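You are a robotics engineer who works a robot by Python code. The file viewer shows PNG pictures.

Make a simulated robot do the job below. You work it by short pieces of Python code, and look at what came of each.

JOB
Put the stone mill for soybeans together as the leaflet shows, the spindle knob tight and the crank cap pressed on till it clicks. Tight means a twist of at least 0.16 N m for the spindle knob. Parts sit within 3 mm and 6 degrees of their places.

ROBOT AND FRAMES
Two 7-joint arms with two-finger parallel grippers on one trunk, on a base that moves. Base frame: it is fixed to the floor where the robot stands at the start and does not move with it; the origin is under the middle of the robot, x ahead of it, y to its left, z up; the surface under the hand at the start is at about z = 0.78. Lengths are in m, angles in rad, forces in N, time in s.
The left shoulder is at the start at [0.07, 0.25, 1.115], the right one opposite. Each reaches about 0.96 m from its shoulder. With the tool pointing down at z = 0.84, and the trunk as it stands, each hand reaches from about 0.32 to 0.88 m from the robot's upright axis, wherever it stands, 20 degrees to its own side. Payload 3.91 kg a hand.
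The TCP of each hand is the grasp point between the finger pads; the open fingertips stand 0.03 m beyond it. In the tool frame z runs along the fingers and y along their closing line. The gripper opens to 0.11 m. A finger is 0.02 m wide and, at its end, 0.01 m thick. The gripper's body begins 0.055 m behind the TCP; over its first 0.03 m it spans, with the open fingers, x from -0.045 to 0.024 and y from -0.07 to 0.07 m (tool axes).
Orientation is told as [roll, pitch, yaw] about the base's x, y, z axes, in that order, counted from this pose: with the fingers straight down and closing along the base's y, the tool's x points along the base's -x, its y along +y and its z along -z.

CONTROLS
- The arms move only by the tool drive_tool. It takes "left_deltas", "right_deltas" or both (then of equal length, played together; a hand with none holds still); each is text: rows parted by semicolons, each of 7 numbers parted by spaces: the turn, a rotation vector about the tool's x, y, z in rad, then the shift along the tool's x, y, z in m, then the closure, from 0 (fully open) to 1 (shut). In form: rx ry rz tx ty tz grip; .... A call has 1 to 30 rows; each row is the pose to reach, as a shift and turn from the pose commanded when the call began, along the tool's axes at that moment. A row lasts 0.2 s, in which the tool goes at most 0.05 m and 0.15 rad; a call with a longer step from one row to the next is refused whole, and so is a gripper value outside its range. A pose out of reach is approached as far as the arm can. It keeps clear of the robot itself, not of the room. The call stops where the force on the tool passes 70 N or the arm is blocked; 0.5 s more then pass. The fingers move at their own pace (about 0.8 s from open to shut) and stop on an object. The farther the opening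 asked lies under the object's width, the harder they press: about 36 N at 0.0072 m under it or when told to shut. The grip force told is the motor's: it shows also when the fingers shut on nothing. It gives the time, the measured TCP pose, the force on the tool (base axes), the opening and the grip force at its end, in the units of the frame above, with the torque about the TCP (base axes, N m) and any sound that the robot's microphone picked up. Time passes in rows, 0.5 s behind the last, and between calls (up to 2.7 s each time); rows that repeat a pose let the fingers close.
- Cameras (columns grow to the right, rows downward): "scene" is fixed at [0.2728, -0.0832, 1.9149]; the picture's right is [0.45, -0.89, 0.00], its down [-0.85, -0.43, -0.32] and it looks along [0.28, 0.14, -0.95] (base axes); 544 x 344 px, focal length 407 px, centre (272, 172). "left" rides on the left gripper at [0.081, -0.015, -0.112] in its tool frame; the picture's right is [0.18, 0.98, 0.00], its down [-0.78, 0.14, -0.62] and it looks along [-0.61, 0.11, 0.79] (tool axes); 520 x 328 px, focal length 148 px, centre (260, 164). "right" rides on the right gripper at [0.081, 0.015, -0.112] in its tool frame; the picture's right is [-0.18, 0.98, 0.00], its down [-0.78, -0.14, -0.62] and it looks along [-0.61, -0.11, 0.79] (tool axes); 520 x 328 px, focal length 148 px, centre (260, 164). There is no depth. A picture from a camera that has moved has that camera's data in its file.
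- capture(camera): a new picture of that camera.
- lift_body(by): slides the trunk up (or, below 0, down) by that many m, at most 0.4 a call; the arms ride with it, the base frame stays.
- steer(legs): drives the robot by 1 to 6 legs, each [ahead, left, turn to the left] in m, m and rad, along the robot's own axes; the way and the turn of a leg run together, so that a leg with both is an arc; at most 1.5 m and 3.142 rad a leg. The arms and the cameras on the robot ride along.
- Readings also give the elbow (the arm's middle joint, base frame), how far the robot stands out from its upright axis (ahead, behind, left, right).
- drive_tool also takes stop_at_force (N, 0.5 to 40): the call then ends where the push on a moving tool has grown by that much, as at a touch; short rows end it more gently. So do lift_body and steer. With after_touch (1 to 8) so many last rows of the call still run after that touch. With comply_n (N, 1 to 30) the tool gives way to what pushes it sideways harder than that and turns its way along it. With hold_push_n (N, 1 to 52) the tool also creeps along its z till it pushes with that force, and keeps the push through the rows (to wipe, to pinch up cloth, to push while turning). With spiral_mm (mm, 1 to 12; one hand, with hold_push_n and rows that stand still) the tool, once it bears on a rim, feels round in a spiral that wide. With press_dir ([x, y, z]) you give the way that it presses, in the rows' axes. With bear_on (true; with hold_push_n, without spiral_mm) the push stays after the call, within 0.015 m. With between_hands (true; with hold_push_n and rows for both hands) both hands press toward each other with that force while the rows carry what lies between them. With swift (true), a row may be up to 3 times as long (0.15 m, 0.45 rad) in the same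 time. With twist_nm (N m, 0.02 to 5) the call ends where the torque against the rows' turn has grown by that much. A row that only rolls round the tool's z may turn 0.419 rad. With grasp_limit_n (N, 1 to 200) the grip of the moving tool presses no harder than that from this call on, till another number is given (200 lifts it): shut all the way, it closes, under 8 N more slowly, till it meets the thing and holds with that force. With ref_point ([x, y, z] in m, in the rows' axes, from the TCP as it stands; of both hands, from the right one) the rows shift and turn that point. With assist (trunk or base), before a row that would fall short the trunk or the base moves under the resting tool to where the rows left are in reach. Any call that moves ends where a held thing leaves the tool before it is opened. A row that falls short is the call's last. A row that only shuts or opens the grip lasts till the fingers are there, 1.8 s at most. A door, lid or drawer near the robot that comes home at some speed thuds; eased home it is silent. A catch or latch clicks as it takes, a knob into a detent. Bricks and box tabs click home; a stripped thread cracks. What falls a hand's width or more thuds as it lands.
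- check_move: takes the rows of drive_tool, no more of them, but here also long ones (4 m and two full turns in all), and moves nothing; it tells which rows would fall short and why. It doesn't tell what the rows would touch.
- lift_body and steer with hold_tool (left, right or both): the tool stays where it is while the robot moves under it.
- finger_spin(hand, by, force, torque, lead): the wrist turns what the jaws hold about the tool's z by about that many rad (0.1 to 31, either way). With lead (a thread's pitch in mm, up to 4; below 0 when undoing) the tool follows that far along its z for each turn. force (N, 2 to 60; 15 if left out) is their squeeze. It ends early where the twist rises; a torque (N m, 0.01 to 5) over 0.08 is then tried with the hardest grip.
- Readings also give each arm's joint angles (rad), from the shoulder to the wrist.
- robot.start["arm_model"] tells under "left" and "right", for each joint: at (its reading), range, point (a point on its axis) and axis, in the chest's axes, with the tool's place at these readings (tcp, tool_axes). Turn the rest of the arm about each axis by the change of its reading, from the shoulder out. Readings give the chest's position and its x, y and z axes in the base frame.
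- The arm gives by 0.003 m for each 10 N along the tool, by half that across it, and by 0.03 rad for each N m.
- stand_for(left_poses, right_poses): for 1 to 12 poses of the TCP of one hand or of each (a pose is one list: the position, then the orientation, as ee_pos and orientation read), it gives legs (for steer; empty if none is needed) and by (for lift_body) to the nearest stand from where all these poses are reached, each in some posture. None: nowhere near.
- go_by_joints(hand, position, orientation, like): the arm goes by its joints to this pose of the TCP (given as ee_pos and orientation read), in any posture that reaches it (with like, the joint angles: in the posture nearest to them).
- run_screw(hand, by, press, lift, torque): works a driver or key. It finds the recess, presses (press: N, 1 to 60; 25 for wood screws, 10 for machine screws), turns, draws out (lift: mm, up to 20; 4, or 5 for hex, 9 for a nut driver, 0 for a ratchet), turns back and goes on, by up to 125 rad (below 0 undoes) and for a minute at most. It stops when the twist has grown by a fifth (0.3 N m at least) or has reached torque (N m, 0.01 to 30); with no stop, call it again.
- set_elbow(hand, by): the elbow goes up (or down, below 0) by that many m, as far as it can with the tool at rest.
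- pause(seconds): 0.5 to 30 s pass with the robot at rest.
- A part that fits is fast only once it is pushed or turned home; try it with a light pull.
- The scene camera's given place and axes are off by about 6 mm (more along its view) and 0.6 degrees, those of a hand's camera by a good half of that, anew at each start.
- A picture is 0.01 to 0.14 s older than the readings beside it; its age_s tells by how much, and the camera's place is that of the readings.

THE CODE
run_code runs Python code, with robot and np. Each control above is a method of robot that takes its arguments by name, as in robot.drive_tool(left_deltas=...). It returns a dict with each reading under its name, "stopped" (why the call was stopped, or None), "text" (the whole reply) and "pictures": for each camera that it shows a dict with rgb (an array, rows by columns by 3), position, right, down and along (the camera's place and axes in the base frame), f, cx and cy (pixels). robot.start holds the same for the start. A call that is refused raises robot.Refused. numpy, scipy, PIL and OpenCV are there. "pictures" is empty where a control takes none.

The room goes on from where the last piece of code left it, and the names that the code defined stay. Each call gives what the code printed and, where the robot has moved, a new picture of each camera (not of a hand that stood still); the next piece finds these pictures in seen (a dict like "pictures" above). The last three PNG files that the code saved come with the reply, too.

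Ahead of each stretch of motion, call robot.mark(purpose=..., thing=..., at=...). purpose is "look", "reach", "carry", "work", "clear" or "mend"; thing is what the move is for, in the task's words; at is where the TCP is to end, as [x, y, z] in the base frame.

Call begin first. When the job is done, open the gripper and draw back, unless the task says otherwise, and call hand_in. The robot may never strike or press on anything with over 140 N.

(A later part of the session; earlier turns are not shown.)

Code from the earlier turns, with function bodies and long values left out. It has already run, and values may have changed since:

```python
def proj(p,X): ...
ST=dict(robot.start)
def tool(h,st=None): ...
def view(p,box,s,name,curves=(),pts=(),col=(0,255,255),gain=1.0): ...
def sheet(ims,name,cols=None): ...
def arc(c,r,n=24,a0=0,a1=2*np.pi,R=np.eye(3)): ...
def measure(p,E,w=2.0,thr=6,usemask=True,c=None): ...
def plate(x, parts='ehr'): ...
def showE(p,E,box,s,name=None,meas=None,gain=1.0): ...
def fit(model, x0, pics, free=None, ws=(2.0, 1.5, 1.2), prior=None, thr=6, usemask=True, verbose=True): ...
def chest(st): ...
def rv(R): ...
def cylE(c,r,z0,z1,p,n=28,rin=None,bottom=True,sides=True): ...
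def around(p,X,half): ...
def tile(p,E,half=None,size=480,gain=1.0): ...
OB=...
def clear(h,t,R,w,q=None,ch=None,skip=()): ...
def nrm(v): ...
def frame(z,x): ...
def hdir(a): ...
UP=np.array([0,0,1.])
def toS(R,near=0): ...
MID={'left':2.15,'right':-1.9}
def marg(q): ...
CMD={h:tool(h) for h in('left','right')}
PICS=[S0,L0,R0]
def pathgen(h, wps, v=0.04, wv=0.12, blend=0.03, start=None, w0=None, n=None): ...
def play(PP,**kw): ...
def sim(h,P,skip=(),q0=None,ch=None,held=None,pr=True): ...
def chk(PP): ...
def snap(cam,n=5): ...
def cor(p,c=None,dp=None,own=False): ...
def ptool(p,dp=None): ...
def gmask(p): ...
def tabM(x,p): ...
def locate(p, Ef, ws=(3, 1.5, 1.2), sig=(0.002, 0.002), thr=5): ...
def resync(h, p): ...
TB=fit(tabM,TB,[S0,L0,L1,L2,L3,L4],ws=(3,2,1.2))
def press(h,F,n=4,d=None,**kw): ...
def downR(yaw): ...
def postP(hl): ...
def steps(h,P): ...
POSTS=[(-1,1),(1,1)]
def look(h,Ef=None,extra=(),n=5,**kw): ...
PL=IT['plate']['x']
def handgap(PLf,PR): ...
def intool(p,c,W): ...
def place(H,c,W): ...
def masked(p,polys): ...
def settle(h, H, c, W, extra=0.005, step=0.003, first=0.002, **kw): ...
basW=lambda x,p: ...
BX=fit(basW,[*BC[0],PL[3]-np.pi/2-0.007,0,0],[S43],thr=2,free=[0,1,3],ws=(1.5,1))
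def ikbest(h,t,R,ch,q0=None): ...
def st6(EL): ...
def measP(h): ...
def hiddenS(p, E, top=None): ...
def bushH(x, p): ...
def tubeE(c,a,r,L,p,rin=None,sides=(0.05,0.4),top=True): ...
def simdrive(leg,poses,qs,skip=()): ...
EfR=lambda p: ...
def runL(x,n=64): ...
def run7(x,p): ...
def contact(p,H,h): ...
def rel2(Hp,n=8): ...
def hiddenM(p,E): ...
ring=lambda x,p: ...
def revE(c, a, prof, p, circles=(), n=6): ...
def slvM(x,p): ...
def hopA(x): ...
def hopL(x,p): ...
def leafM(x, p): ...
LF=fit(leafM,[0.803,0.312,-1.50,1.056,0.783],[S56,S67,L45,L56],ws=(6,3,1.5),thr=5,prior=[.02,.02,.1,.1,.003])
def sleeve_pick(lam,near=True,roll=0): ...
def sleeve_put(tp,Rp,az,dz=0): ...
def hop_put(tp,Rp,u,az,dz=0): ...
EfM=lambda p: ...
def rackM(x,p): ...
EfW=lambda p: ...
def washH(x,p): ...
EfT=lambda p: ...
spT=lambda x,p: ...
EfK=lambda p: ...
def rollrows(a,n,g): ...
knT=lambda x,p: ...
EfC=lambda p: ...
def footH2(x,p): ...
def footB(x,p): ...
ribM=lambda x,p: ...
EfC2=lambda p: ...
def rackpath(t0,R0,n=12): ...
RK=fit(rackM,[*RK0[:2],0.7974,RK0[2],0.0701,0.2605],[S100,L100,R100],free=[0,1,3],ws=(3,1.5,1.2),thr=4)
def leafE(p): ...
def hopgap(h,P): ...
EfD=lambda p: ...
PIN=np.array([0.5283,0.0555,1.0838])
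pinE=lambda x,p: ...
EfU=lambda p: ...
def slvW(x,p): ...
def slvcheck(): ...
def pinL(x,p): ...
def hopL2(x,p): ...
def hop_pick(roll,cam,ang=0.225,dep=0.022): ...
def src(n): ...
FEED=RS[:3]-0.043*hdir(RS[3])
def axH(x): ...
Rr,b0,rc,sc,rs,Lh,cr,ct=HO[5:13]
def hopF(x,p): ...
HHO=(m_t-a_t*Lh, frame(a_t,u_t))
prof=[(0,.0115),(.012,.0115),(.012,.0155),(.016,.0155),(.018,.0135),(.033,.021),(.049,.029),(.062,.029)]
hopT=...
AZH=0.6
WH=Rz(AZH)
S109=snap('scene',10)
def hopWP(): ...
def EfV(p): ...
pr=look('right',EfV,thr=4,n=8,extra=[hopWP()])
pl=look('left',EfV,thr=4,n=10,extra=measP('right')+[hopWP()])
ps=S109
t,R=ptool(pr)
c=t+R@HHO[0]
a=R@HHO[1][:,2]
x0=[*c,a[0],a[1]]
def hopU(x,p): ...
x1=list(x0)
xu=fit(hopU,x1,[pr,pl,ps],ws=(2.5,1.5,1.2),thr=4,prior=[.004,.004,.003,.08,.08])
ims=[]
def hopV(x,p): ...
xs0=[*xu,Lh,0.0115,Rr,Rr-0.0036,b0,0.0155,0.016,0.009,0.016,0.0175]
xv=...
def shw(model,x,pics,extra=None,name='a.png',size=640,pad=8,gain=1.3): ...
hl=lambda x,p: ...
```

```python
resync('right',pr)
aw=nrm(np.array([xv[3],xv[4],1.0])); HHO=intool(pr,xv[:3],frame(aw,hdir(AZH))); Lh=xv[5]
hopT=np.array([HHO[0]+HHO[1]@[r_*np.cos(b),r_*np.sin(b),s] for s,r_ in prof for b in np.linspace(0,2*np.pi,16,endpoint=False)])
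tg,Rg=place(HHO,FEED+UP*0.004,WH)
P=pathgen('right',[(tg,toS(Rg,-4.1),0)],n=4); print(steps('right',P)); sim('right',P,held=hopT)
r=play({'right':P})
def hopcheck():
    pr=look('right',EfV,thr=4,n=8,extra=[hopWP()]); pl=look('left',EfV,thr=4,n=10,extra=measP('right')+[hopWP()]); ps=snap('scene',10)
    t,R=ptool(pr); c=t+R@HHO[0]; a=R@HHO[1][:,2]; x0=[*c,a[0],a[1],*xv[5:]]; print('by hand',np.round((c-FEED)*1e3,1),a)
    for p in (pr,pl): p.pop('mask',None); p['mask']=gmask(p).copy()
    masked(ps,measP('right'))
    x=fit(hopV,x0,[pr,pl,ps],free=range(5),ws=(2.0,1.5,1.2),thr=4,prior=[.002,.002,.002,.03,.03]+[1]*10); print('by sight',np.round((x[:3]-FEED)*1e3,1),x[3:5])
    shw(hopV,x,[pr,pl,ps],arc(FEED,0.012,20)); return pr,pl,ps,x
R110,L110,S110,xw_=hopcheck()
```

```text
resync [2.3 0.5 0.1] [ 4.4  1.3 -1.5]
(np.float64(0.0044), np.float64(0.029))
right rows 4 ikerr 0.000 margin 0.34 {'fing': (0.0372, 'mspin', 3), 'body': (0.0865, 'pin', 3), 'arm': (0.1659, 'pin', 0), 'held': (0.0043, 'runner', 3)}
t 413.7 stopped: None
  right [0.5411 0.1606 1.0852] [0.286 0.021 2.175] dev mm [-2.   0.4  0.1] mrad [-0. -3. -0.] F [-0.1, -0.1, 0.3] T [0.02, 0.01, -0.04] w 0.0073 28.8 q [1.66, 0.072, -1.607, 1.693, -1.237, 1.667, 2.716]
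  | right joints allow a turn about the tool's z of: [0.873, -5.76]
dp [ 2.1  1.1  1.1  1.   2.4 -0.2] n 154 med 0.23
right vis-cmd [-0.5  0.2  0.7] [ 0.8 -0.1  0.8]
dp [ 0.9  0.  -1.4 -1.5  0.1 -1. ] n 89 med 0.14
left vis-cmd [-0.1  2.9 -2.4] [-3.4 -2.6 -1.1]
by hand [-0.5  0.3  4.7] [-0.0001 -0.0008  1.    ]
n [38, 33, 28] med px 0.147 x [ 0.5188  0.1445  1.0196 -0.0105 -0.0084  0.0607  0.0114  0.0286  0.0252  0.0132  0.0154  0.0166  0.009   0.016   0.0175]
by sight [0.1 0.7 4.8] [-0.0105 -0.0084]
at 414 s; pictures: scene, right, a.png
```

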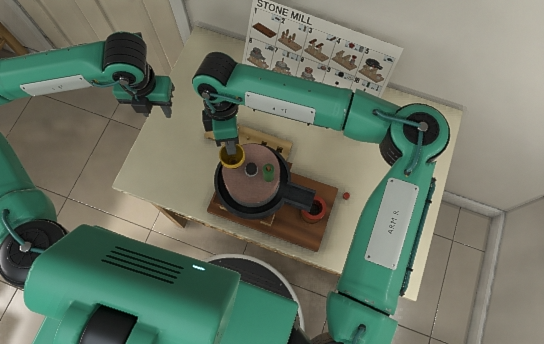

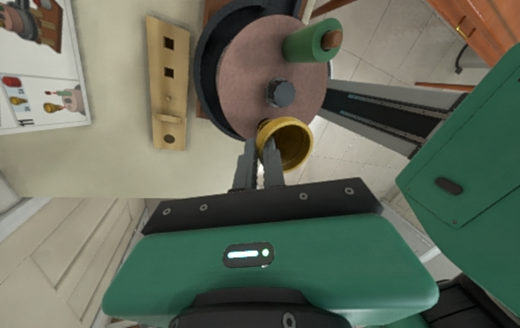

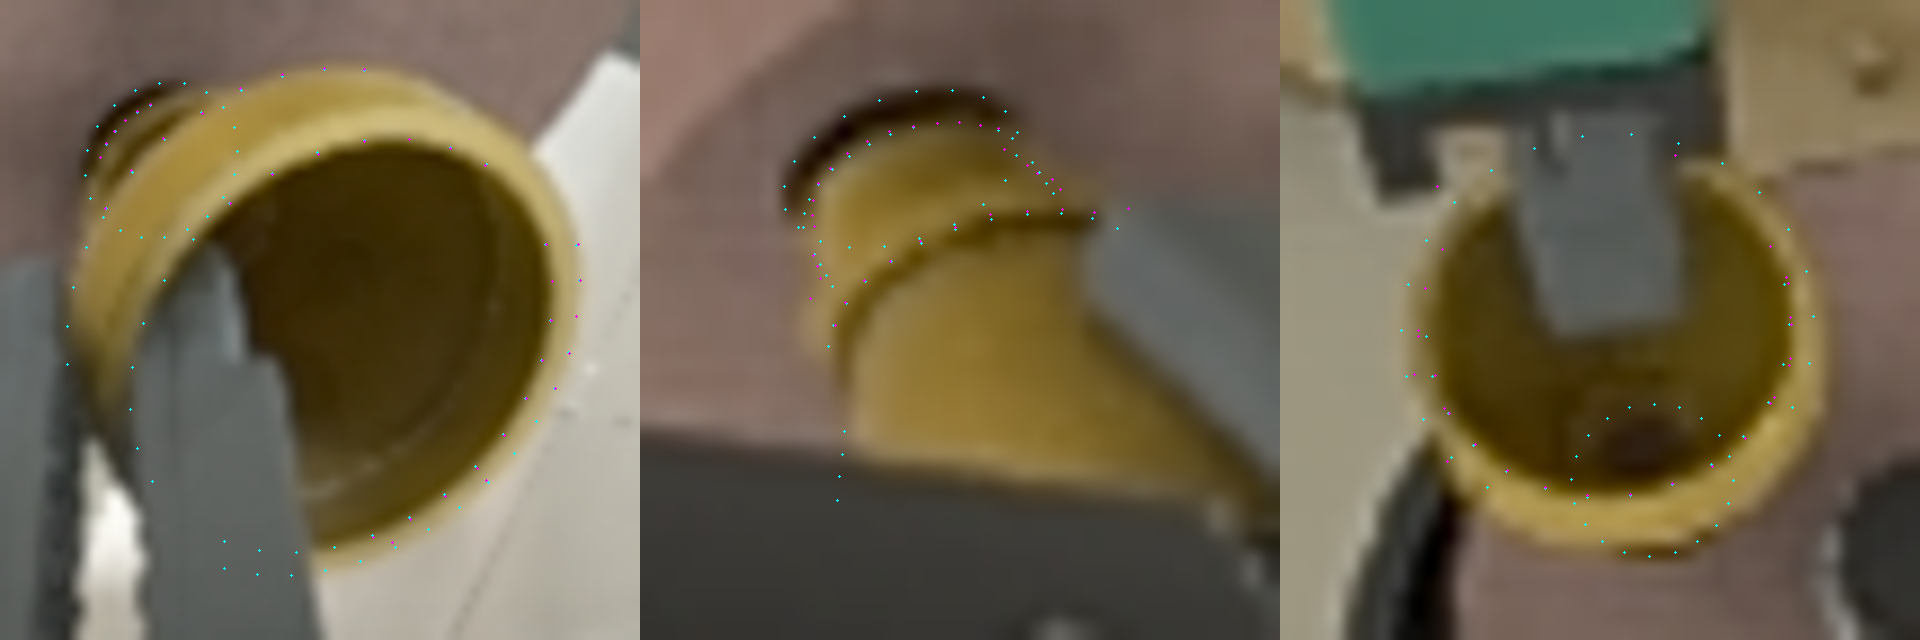

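```python
resync('right',R110)
t,R=ptool(R110); ch_=t+R@HHO[0]; cm=0.35*ch_+0.65*xw_[:3]
HHO=intool(R110,cm,frame(nrm([-0.005,-0.004,1]),hdir(AZH)))
r=settle('right',HHO,FEED-UP*0.012,WH,extra=0.004,step=0.0035,first=0.002,stop_at_force=5)
R111,L111,S111,xw_=hopcheck()
```

```text
resync [-0.5  0.2  0.7] [ 0.8 -0.1  0.8]
t 415.8 stopped: stopped in row 7 (right hand): the force on the tool changed by as much as was asked; the commanded pose now lies on the row's line, as far along as the tool got
  right [0.5424 0.1598 1.0674] [0.298 0.019 2.177] dev mm [-0.6 -0.4  2.6] mrad [-2.  4.  1.] F [0.3, -0.2, 0.0] T [0.0, 0.02, -0.01] w 0.0073 28.6 q [1.635, 0.068, -1.63, 1.682, -1.253, 1.653, 2.704]
  | right joints allow a turn about the tool's z of: [0.873, -5.76]
  | stopped in row 7 (right hand): the force on the tool changed by as much as was asked; the commanded pose now lies on the row's line, as far along as the tool got
left to go mm [-0.6 -0.4 -1.4]
dp [2.1 1.9 0.6 2.3 1.4 1. ] n 146 med 0.2
right vis-cmd [1.4 1.1 0.7] [1.2 0.8 1.4]
dp [ 0.7 -0.1 -1.5 -0.9 -0.2 -0.7] n 83 med 0.13
left vis-cmd [-0.3  3.  -2.4] [-2.9 -2.9 -0.7]
by hand [  0.5   0.6 -12.7] [0.0043 0.0011 1.    ]
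n [40, 31, 31] med px 0.213 x [0.5178 0.1439 1.0021 0.0265 0.0096 0.0607 0.0114 0.0286 0.0252 0.0132 0.0154 0.0166 0.009  0.016  0.0175]
by sight [ -0.8   0.1 -12.7] [0.0265 0.0096]
at 416 s; pictures: scene, right, a.png
```

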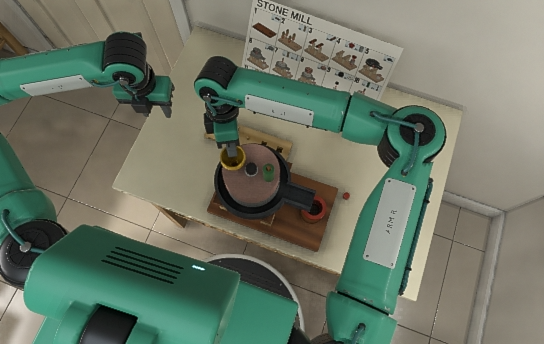

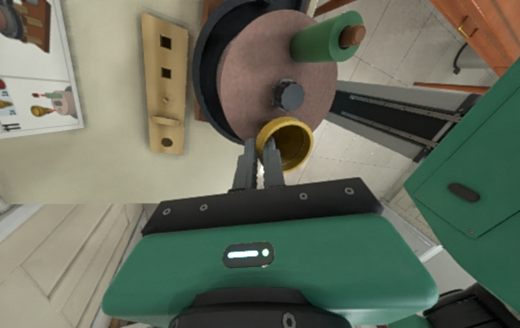

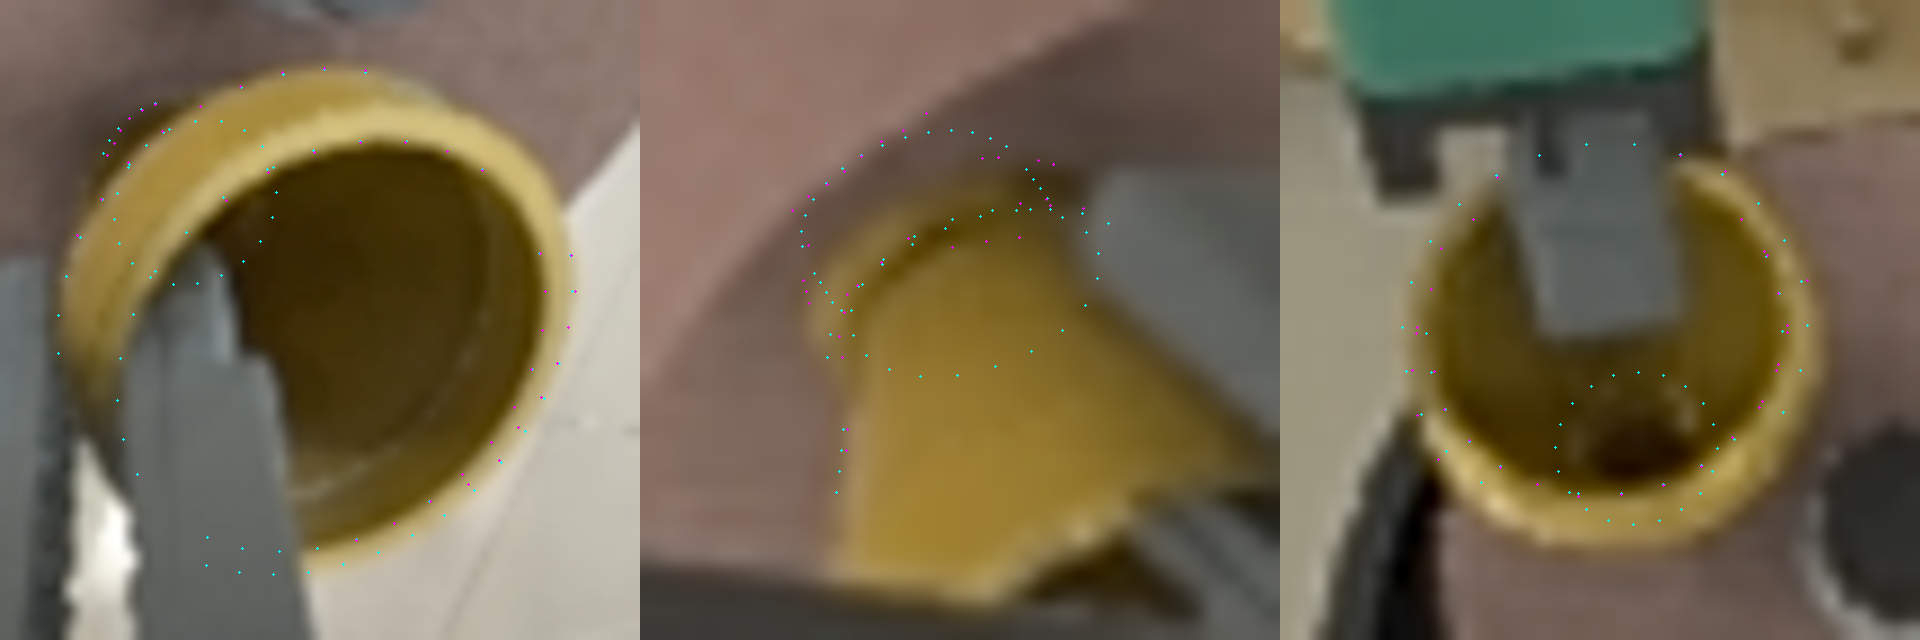

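```python
robot.mark(purpose='work',thing='hopper',at=[float(a) for a in tool('right')[0]])
r=press('right',12,n=4)
CAP0=np.array([0.643,-0.137,0.79])
cand=[]
for p in PICS:
    q=cor(p); d=CAP0-q['position']; z=d@q['along']
    if z<0.03: continue
    uv=proj(q,CAP0); H_,W_=p['rgb'].shape[:2]
    if 10<uv[0]<W_-10 and 10<uv[1]<H_-10:
        px=p['rgb'][int(uv[1])-1:int(uv[1])+2,int(uv[0])-1:int(uv[0])+2].reshape(-1,3).mean(0)
        if px[0]>1.5*px[1]: cand.append((q['f']*np.linalg.norm(d)/z**2 if False else q['f']/z,p))
cand.sort(key=lambda a:-a[0]); print(len(cand),[(round(a),p['cam'],p['i'],np.round(cor(p)['position'],2)) for a,p in cand[:16]])
sheet([view(cor(p),around(p,CAP0,int(a*0.022)+2),400/(2*(int(a*0.022)+2)),None,gain=1.3) for a,p in cand[:12]],'a.png',cols=4)
```

```text
t 416.8 stopped: None
  right [0.5419 0.1622 1.0672] [0.304 0.019 2.176] dev mm [-0.5  2.4 -0.2] mrad [-3.  5. -1.] F [0.0, -0.6, 11.9] T [-0.17, 0.17, 0.01] w 0.0073 28.6 q [1.634, 0.065, -1.632, 1.676, -1.251, 1.655, 2.7]
  | right joints allow a turn about the tool's z of: [0.873, -5.76]
went [-0.5  2.4 -0.2] [-0.94, -0.64, 9.69]
87 [(1094, 'right', 30, array([ 0.61, -0.09,  0.94])), (1060, 'right', 33, array([ 0.86, -0.16,  0.98])), (987, 'right', 27, array([ 0.55, -0.24,  0.97])), (795, 'left', 23, array([0.57, 0.06, 1.04])), (734, 'left', 22, array([0.57, 0.06, 1.06])), (730, 'right', 22, array([ 0.56, -0.24,  1.02])), (729, 'right', 23, array([ 0.56, -0.24,  1.02])), (728, 'right', 21, array([ 0.56, -0.24,  1.02])), (711, 'left', 26, array([0.56, 0.18, 1.04])), (657, 'left', 25, array([0.56, 0.18, 1.06])), (655, 'right', 102, array([0.8 , 0.15, 0.97])), (641, 'left', 75, array([ 0.65, -0.29,  0.97])), (632, 'right', 14, array([0.76, 0.09, 0.88])), (597, 'left', 109, array([0.74, 0.27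, 0.94])), (584, 'right', 32, array([0.56, 0.01, 1.  ])), (580, 'left', 61, array([0.77, 0.13, 0.96]))]
at 417 s; pictures: scene, a.png
```

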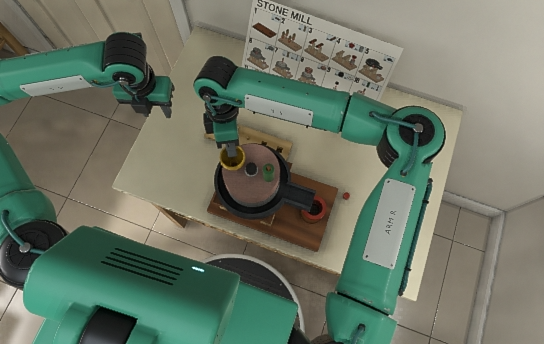

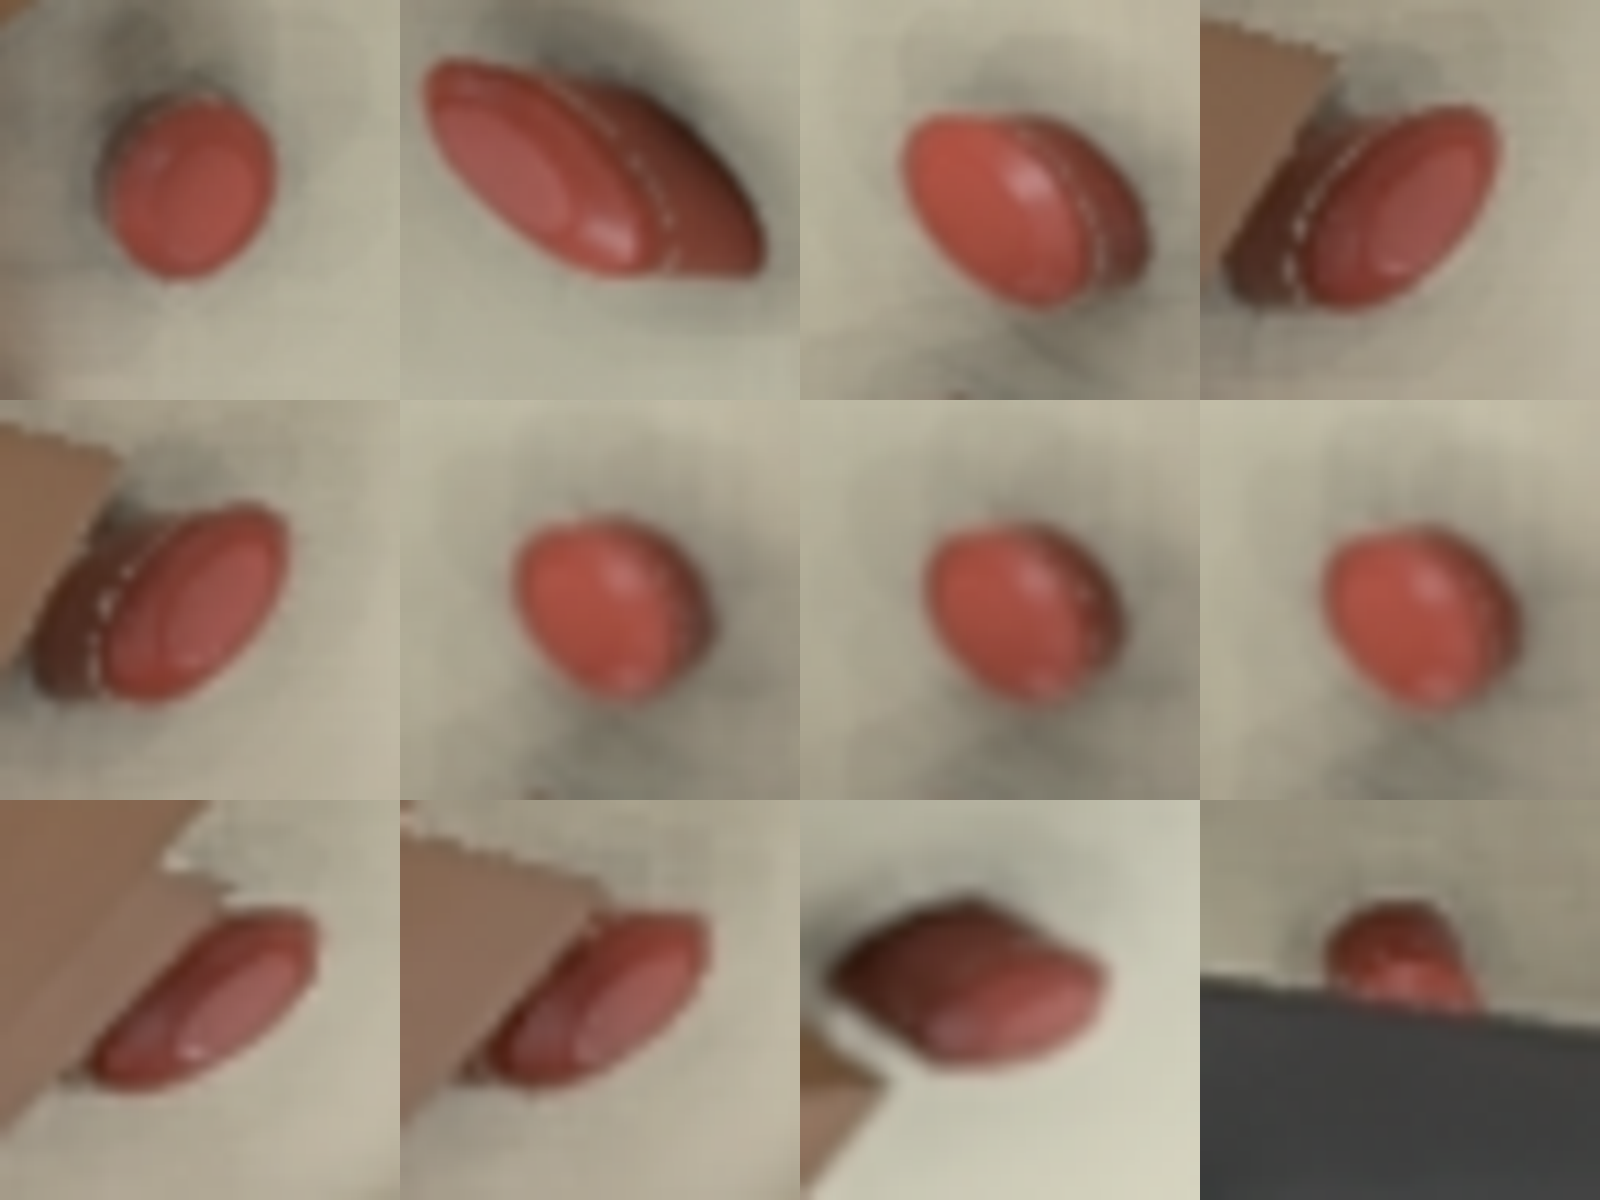

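```python
def capM(x,p,z0=0.78,a=UP,c=None):
    c=np.array([x[0],x[1],z0]) if c is None else np.asarray(c); rb,hb,rd,zd,rt,zt=x[2:8]
    eye=cor(p)['position']; d=eye-c; u=nrm(d-a*(d@a)); F=np.stack([u,np.cross(a,u),a],1)
    E=[revE(c,a,[((0.001,rb),(hb-0.001,rb))],p,[],n=4),arc(c,rb,10,-1.2,1.2,F),arc(c+a*zd,rd,12,np.pi-1.4,np.pi+1.4,F),arc(c+a*zt,rt,10,-1.5,1.5,F)]
    return np.concatenate(E)
cp_=[cand[i][1] for i in (0,1,2,5,6,10)]
print([('dp' in p, np.round(p['dp']*1e3,1)) for p in cp_])
for p in cp_: p.pop('mask',None); p['mask']=gmask(p).copy()
CP=fit(capM,[0.643,-0.137,0.009,0.011,0.009,0.0135,0.0055,0.017],cp_,ws=(3,2,1.2),thr=4,prior=[.004,.004,.001,.001,.001,.002,.001,.002])
ims=[tile(p,capM(CP,p),size=500,gain=1.3) for p in cp_]; sheet(ims,'a.png',cols=3)
print(OB['cap'],OB['plate'],OB['cup'])
```

```text
[(True, array([ 0.3,  1. ,  1. , -0.8, -0.7,  0.4])), (True, array([-0.6,  2. ,  1.6,  0.5, -0.4, -0.7])), (True, array([ 0.9,  2.4, -0.8,  0.4, -0.7, -2.1])), (True, array([ 1.4,  1.9, -0.1,  1.5,  0.2, -1.2])), (True, array([0., 0., 0., 0., 0., 0.])), (True, array([ 1.5,  1. ,  1.4,  0.5, -0.6, -2.4]))]
n [36, 35, 37, 39, 36, 37] med px 0.266 x [ 0.6416 -0.1361  0.009   0.011   0.0089  0.0133  0.0058  0.0158]
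('c', [0.642, -0.136], 0.009, 0.78, 0.795) ('b', array([0.5311, 0.0464, 0.7943]), array([[ 0.9925, -0.1221,  0.    ],
       [ 0.1221,  0.9925,  0.    ],
       [ 0.    ,  0.    ,  1.    ]]), [0.19, 0.33, 0.026]) ('c', array([ 0.5452, -0.0683]), 0.0325, 0.79, 0.876)
at 417 s; pictures: a.png
```

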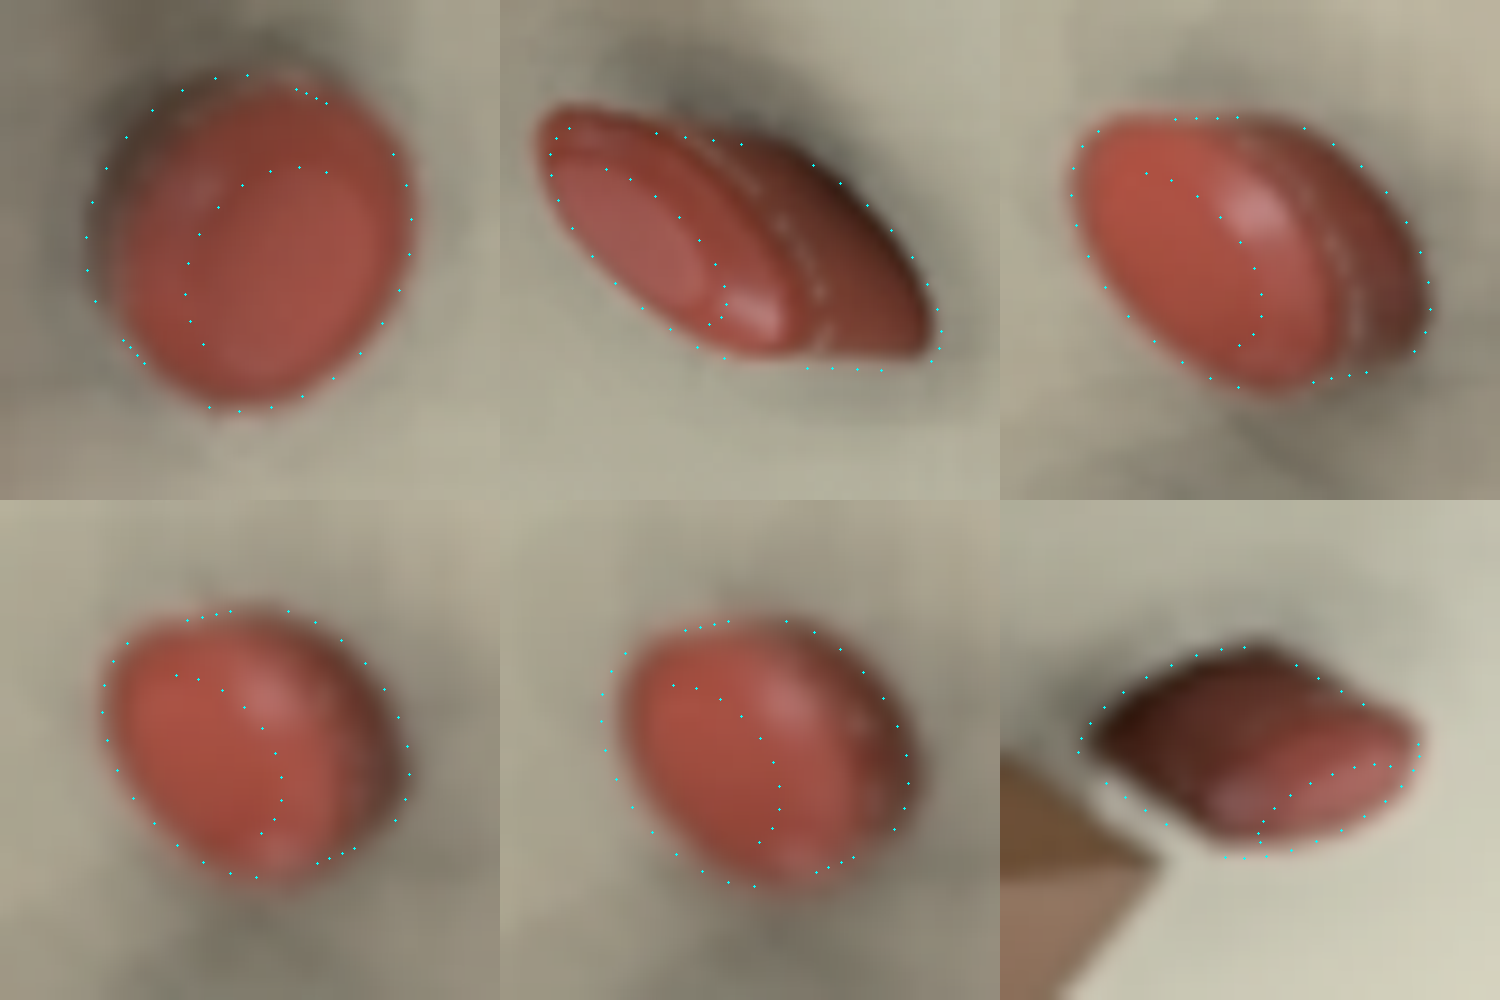

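```python
MID['right']=-3.0
HOP=np.array([FEED[0],FEED[1],FEED[2]-0.012])
t,R=tool('right'); CMD['right']=(t-UP*0.003,R)
YCAP=-4.42; Rcap=downR(YCAP); tcap=np.array([CP[0],CP[1],0.78+0.003+0.03])
sR=toS(R,-4.1)
Prel=[(t.copy(),R,0.0),(t.copy(),R,0.022),(t.copy(),R,0.024)]
Pout=pathgen('right',[(t-R[:,2]*0.045+UP*0.003,sR,0.024),(np.array([0.625,0.06,1.14]),np.array([-0.05,0.05,-4.25]),0.03),(np.array([0.665,-0.12,1.03]),np.array([0,0,YCAP]),0.034),(tcap+UP*0.05,np.array([0,0,YCAP]),0.034)],start=(t,R),w0=0.024,blend=0.05)
P=Prel+Pout; print(len(P),steps('right',P))
OB['hopper']=('c',FEED[:2].copy(),0.029,1.015,1.0635)
qs=sim('right',Pout,skip=('hopper',)); print([clear('right',a,b,w)['fing'] for a,b,w in Pout[:8]]); chk({'right':P}); print(np.round(qs[::3],2))
for tg_ in (tcap,np.array([PIN[0],PIN[1],1.108])):
    q,e=ikbest('right',tg_,Rcap,chest(ST),qs[-1]); print(e,marg(q),np.round(q,2),clear('right',tg_,Rcap,0.034,q,chest(ST),skip=('cap','table','pin')))
print(handgap([(*CMD['left'],0.04)]*len(P),P))
```

```text
19 (np.float64(0.0379), np.float64(0.077))
right rows 16 ikerr 0.000 margin 0.38 {'fing': (0.031, 'runner', 0), 'body': (0.0456, 'cup', 15), 'arm': (0.089, 'spout', 15)}
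[(-0.0085, 'hopper'), (0.0223, 'hopper'), (0.0361, 'hopper'), (0.0471, 'pin'), (0.0528, 'pin'), (0.0673, 'pin'), (0.0865, 'pin'), (0.1033, 'runner')]
check: every row is in reach
[[ 1.78  0.04 -1.77  1.65 -1.11  1.54  2.63]
 [ 2.05  0.21 -1.93  1.76 -1.03  1.37  2.55]
 [ 2.04  0.47 -2.02  1.91 -1.21  1.28  2.57]
 [ 1.83  0.75 -1.94  1.99 -1.46  1.33  2.57]
 [ 1.49  0.85 -1.81  1.99 -1.74  1.32  2.57]
 [ 1.2   0.86 -1.65  1.94 -1.93  1.33  2.54]]
1.7160981678014186e-05 0.51 [ 1.03  0.83 -1.56  1.87 -2.04  1.32  2.49] {'fing': (0.0184, 'plate'), 'body': (0.0177, 'cup'), 'arm': (0.0549, 'spout')}
3.45664993152463e-05 0.24 [ 2.45  0.12 -2.29  2.13 -0.86  0.8   2.76] {'fing': (0.0475, 'mspin'), 'body': (0.1004, 'hopper'), 'arm': (0.1896, 'hopper')}
0.048
at 417 s; pictures: scene
```

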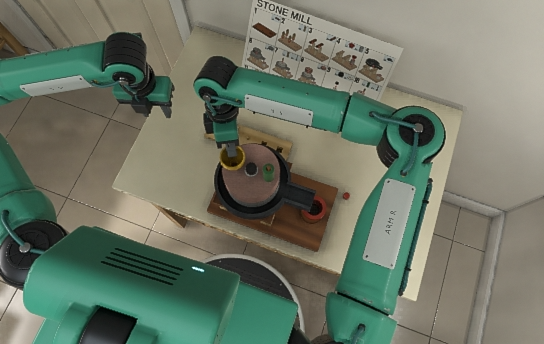

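```python
YCAP=-4.3; Rcap=downR(YCAP)
robot.mark(purpose='clear',thing='hopper',at=[float(a) for a in t-R[:,2]*0.045])
r=play({'right':Prel+[(t-R[:,2]*0.010,R,0.024),(t-R[:,2]*0.028,R,0.024)]},grasp_limit_n=200)
robot.mark(purpose='reach',thing='crank cap',at=[float(a) for a in tcap])
P=pathgen('right',[(t-R[:,2]*0.055+UP*0.003,sR,0.026),(np.array([0.625,0.06,1.14]),np.array([-0.05,0.05,-4.2]),0.03),(np.array([0.665,-0.12,1.03]),np.array([0,0,YCAP]),0.034),(tcap+UP*0.04,np.array([0,0,YCAP]),0.034)],blend=0.05)
print(steps('right',P)); sim('right',P)
r=play({'right':P})
EfQ=lambda p:np.concatenate([plate(PL)[88:],basW(BX,p)[~hiddenS(p,basW(BX,p))]])
R112=snap('right',8); L112=snap('left',8); S112=snap('scene',8)
masked(R112,[postP(q) for q in POSTS]); 
sheet([showE(R112,np.concatenate([EfQ(R112),capM(CP,R112)]),(130,0,400,200),4,gain=1.2),view(cor(L112),around(L112,FEED+UP*0.02,30),13,None,gain=1.3)],'a.png')
```

```text
t 418.5 stopped: None
  right [0.5474 0.1673 1.0924] [0.304 0.02  2.176] dev mm [-1.1 -0.1 -1.5] mrad [-1. -1. -0.] F [0.0, -0.8, -1.2] T [0.01, 0.01, -0.01] w 0.0241 0.1 q [1.669, 0.052, -1.604, 1.646, -1.218, 1.688, 2.691]
  | right joints allow a turn about the tool's z of: [0.873, -5.76]
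(np.float64(0.0374), np.float64(0.07))
right rows 16 ikerr 0.000 margin 0.4 {'fing': (0.0182, 'hopper', 0), 'body': (0.0396, 'cup', 15), 'arm': (0.0815, 'spout', 15)}
t 422.7 stopped: None
  right [ 0.6443 -0.1345  0.849 ] [-0.002 -0.002  1.987] dev mm [ 2.7  1.6 -4. ] mrad [ 3. -1.  4.] F [0.0, -0.6, 0.2] T [-0.04, -0.01, -0.01] w 0.0342 0.0 q [1.361, 0.829, -1.874, 1.934, -1.888, 1.197, 2.463]
  | right joints allow a turn about the tool's z of: [0.524, -5.585]
at 423 s; pictures: scene, right
```

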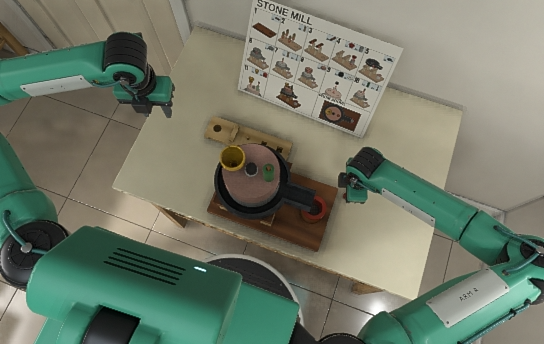

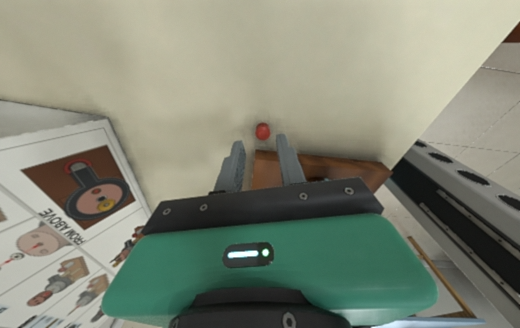

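```python
EfQ=lambda p:np.concatenate([plate(PL)[88:],capM(CP,p),tabM(TB,p),leafE(LF,p)]) 
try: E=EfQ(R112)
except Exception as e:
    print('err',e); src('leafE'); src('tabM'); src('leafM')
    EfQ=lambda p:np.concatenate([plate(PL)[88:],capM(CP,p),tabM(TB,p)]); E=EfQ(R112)
masked(R112,[]); locate(R112,EfQ,thr=4)
print(np.round((ptool(R112)[0]-CMD['right'][0])*1e3,1),np.round(rv(ptool(R112)[1]@CMD['right'][1].T)*1e3,1))
sheet([showE(R112,EfQ(R112),(0,0,520,328),3,gain=1.2)],'c.png')
sheet([showE(R112,EfQ(R112),(235,105,295,165),11,gain=1.2),view(cor(L112),around(L112,FEED+UP*0.02,30),11,None,gain=1.3),view(cor(S112),around(S112,FEED+UP*0.02,30),11,None,gain=1.3)],'d.png')
```

```text
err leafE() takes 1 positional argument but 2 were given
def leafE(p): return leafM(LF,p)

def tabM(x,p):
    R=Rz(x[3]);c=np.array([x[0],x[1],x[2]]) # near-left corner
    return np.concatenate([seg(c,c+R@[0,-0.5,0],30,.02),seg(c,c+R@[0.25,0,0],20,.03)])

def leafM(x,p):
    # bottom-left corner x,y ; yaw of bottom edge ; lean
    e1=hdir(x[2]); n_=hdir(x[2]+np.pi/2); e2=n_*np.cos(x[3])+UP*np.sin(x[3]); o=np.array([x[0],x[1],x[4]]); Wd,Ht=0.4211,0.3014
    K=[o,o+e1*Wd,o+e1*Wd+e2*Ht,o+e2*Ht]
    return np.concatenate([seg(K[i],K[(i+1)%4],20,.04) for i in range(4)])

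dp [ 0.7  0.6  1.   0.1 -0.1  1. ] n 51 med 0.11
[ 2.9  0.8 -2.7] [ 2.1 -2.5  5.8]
at 423 s; pictures: c.png, d.png
```

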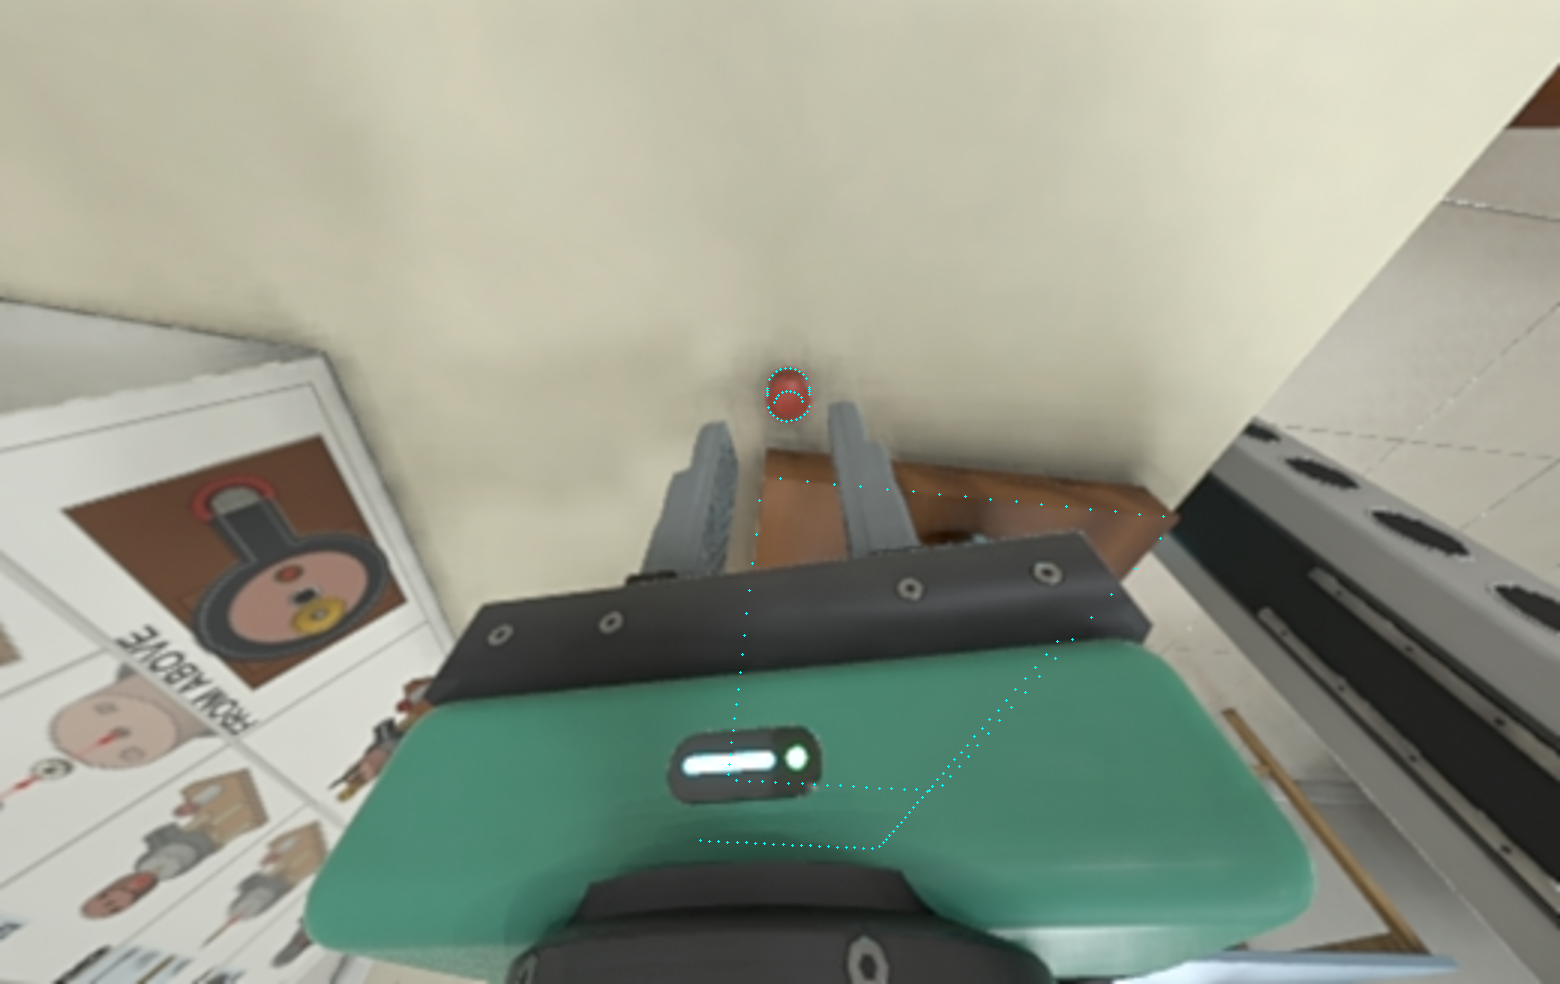

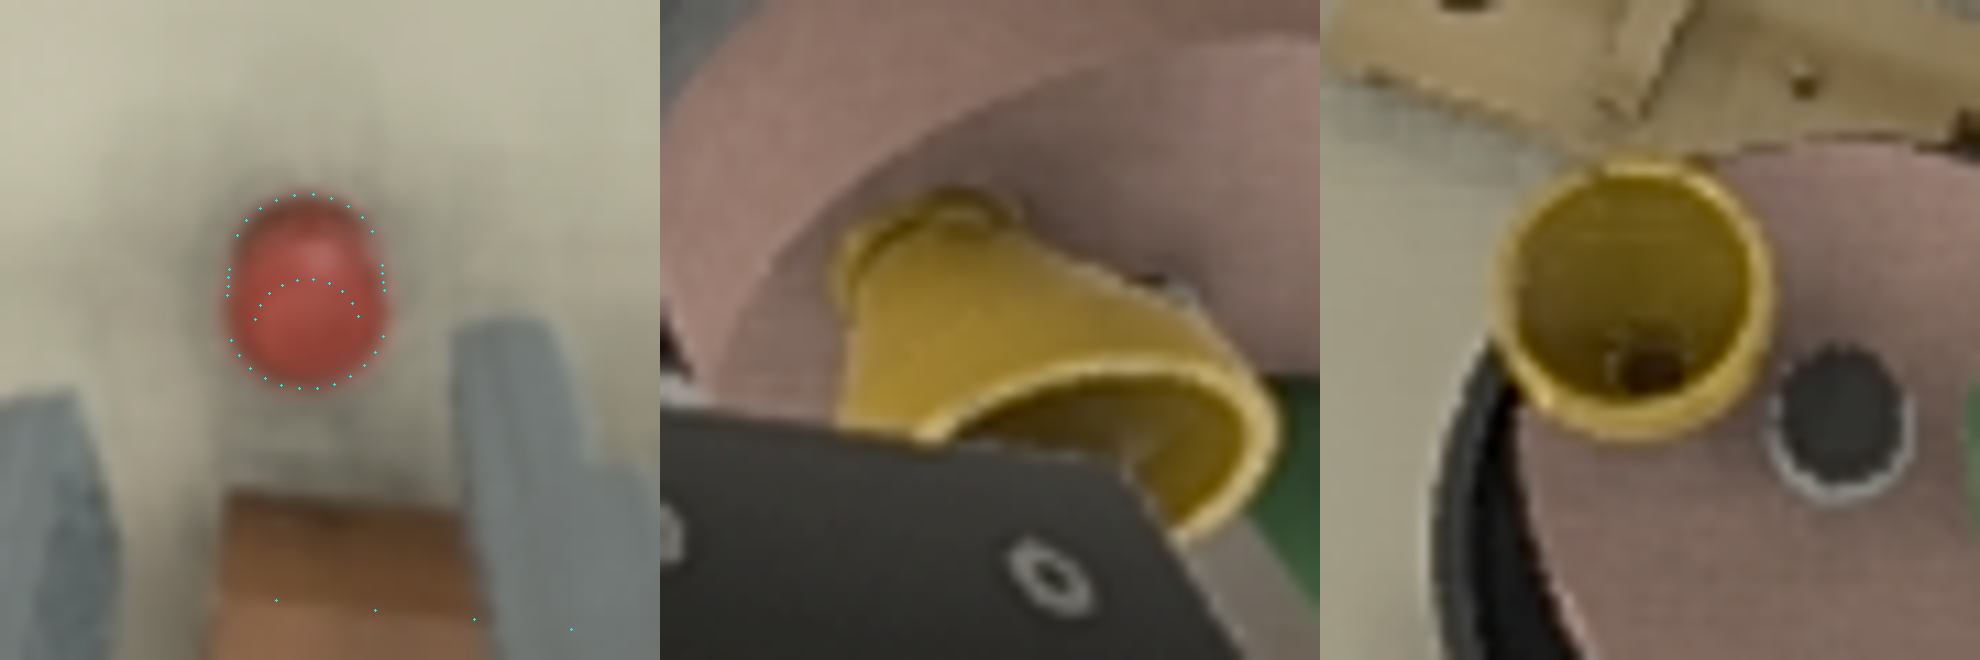

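```python
EfQ=lambda p:np.concatenate([plate(PL)[88:],capM(CP,p),leafE(p)])
locate(R112,EfQ,thr=4); resync('right',R112)
P=pathgen('right',[(tcap+UP*0.018,np.array([0,0,YCAP]),0.032),(tcap,np.array([0,0,YCAP]),0.030)],n=5,blend=0.005); print(steps('right',P)); sim('right',P,skip=('cap',))
r=play({'right':P})
R113=look('right',EfQ,thr=4,n=8)
xc=fit(capM,CP,[R113],free=[0,1],thr=4); t,R=ptool(R113); print('cap in tool',np.round(R.T@(np.array([xc[0],xc[1],0.78])-t)*1e3,1))
sheet([showE(R113,EfQ(R113),(225,105,305,185),10,gain=1.2)],'a.png')
```

```text
dp [ 0.7  0.6  0.7  0.3  0.4 -0.2] n 64 med 0.13
resync [ 2.9  0.8 -2.9] [ 2.3 -1.9  4.6]
(np.float64(0.0111), np.float64(0.003))
right rows 5 ikerr 0.000 margin 0.56 {'fing': (0.003, 'table', 4), 'body': (0.0234, 'cup', 3), 'arm': (0.0551, 'spout', 4)}
t 424.2 stopped: None
  right [ 0.6381 -0.138   0.8128] [ 0.002 -0.001  1.983] dev mm [-3.5 -1.9 -0.2] mrad [ 0.  2. -0.] F [0.8, -0.3, 0.1] T [-0.04, 0.04, -0.02] w 0.0304 0.1 q [1.309, 0.806, -1.908, 1.89, -1.937, 1.141, 2.475]
  | right joints allow a turn about the tool's z of: [0.524, -5.585]
dp [0.8 1.2 0.6 0.2 1.3 1.2] n 45 med 0.18
right vis-cmd [-2.2 -0.8  0.1] [-0.9  2.3  1.5]
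n [29] med px 0.209 x [ 0.6411 -0.1363  0.009   0.011   0.0089  0.0133  0.0058  0.0158]
cap in tool [ 0.2 -1.9 33.1]
at 424 s; pictures: scene, right, a.png
```

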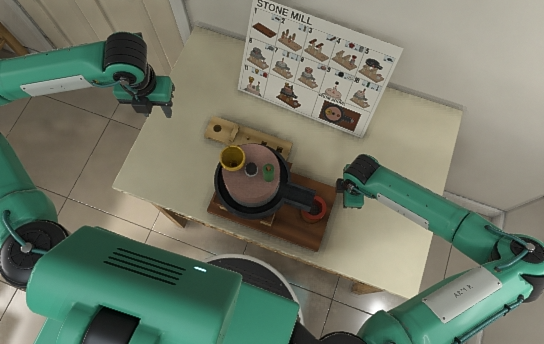

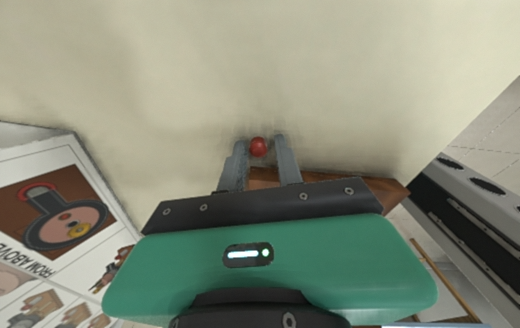

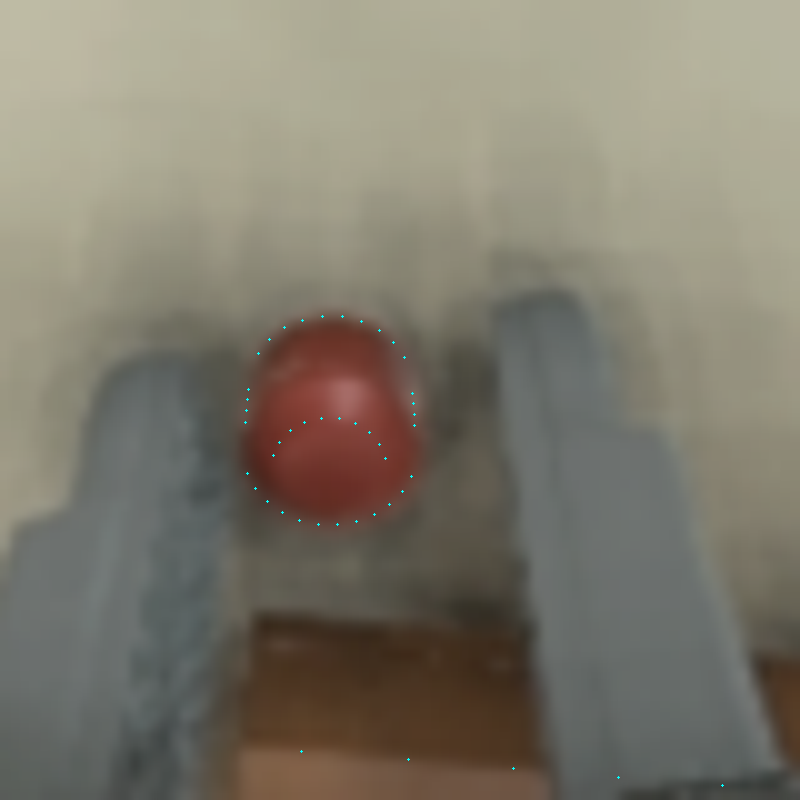

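```python
t,R=CMD['right']; t2=t+R@[0,-0.0013,0]
r=play({'right':[(t2,R,0.018),(t2,R,0.0),(t2,R,0.0)]})
R114=look('right',lambda p:np.concatenate([plate(PL)[88:],leafE(p),capM(CP,p)]),thr=4,n=8)
def capH(x,p):
    t,R=ptool(p); a=nrm(R@np.array([x[3],x[4],-1.0])); return capM(CP,p,a=a,c=t+R@x[:3])
t,R=ptool(R114); x0=[0.0002,0,(t[2]-0.78),0,0]
xc=fit(capH,x0,[R114],thr=4,usemask=False,prior=[.002,.001,.0003,.01,.01]); print(np.round(xc*1e3,1))
sheet([showE(R114,capH(xc,R114),(235,120,285,170),16,gain=1.2)],'a.png')
```

```text
t 424.8 stopped: None
  right [ 0.6409 -0.1365  0.8129] [-0.003 -0.003  1.979] dev mm [-1.9 -1.  -0.1] mrad [ 4. -2. -4.] F [0.2, -0.2, 1.1] T [-0.03, 0.03, 0.02] w 0.0177 35.9 q [1.309, 0.806, -1.906, 1.887, -1.939, 1.141, 2.48]
  | right joints allow a turn about the tool's z of: [0.524, -5.585]
dp [-0.6  1.2  0.2 -0.5  0.3 -0.1] n 29 med 0.16
right vis-cmd [-2.6 -0.5  0.2] [ 2.4 -1.2 -4.6]
n [38] med px 0.193 x [-0.0015 -0.0004  0.0366 -0.0032  0.0055]
[-1.5 -0.4 36.6 -3.2  5.5]
at 425 s; pictures: scene, right, a.png
```

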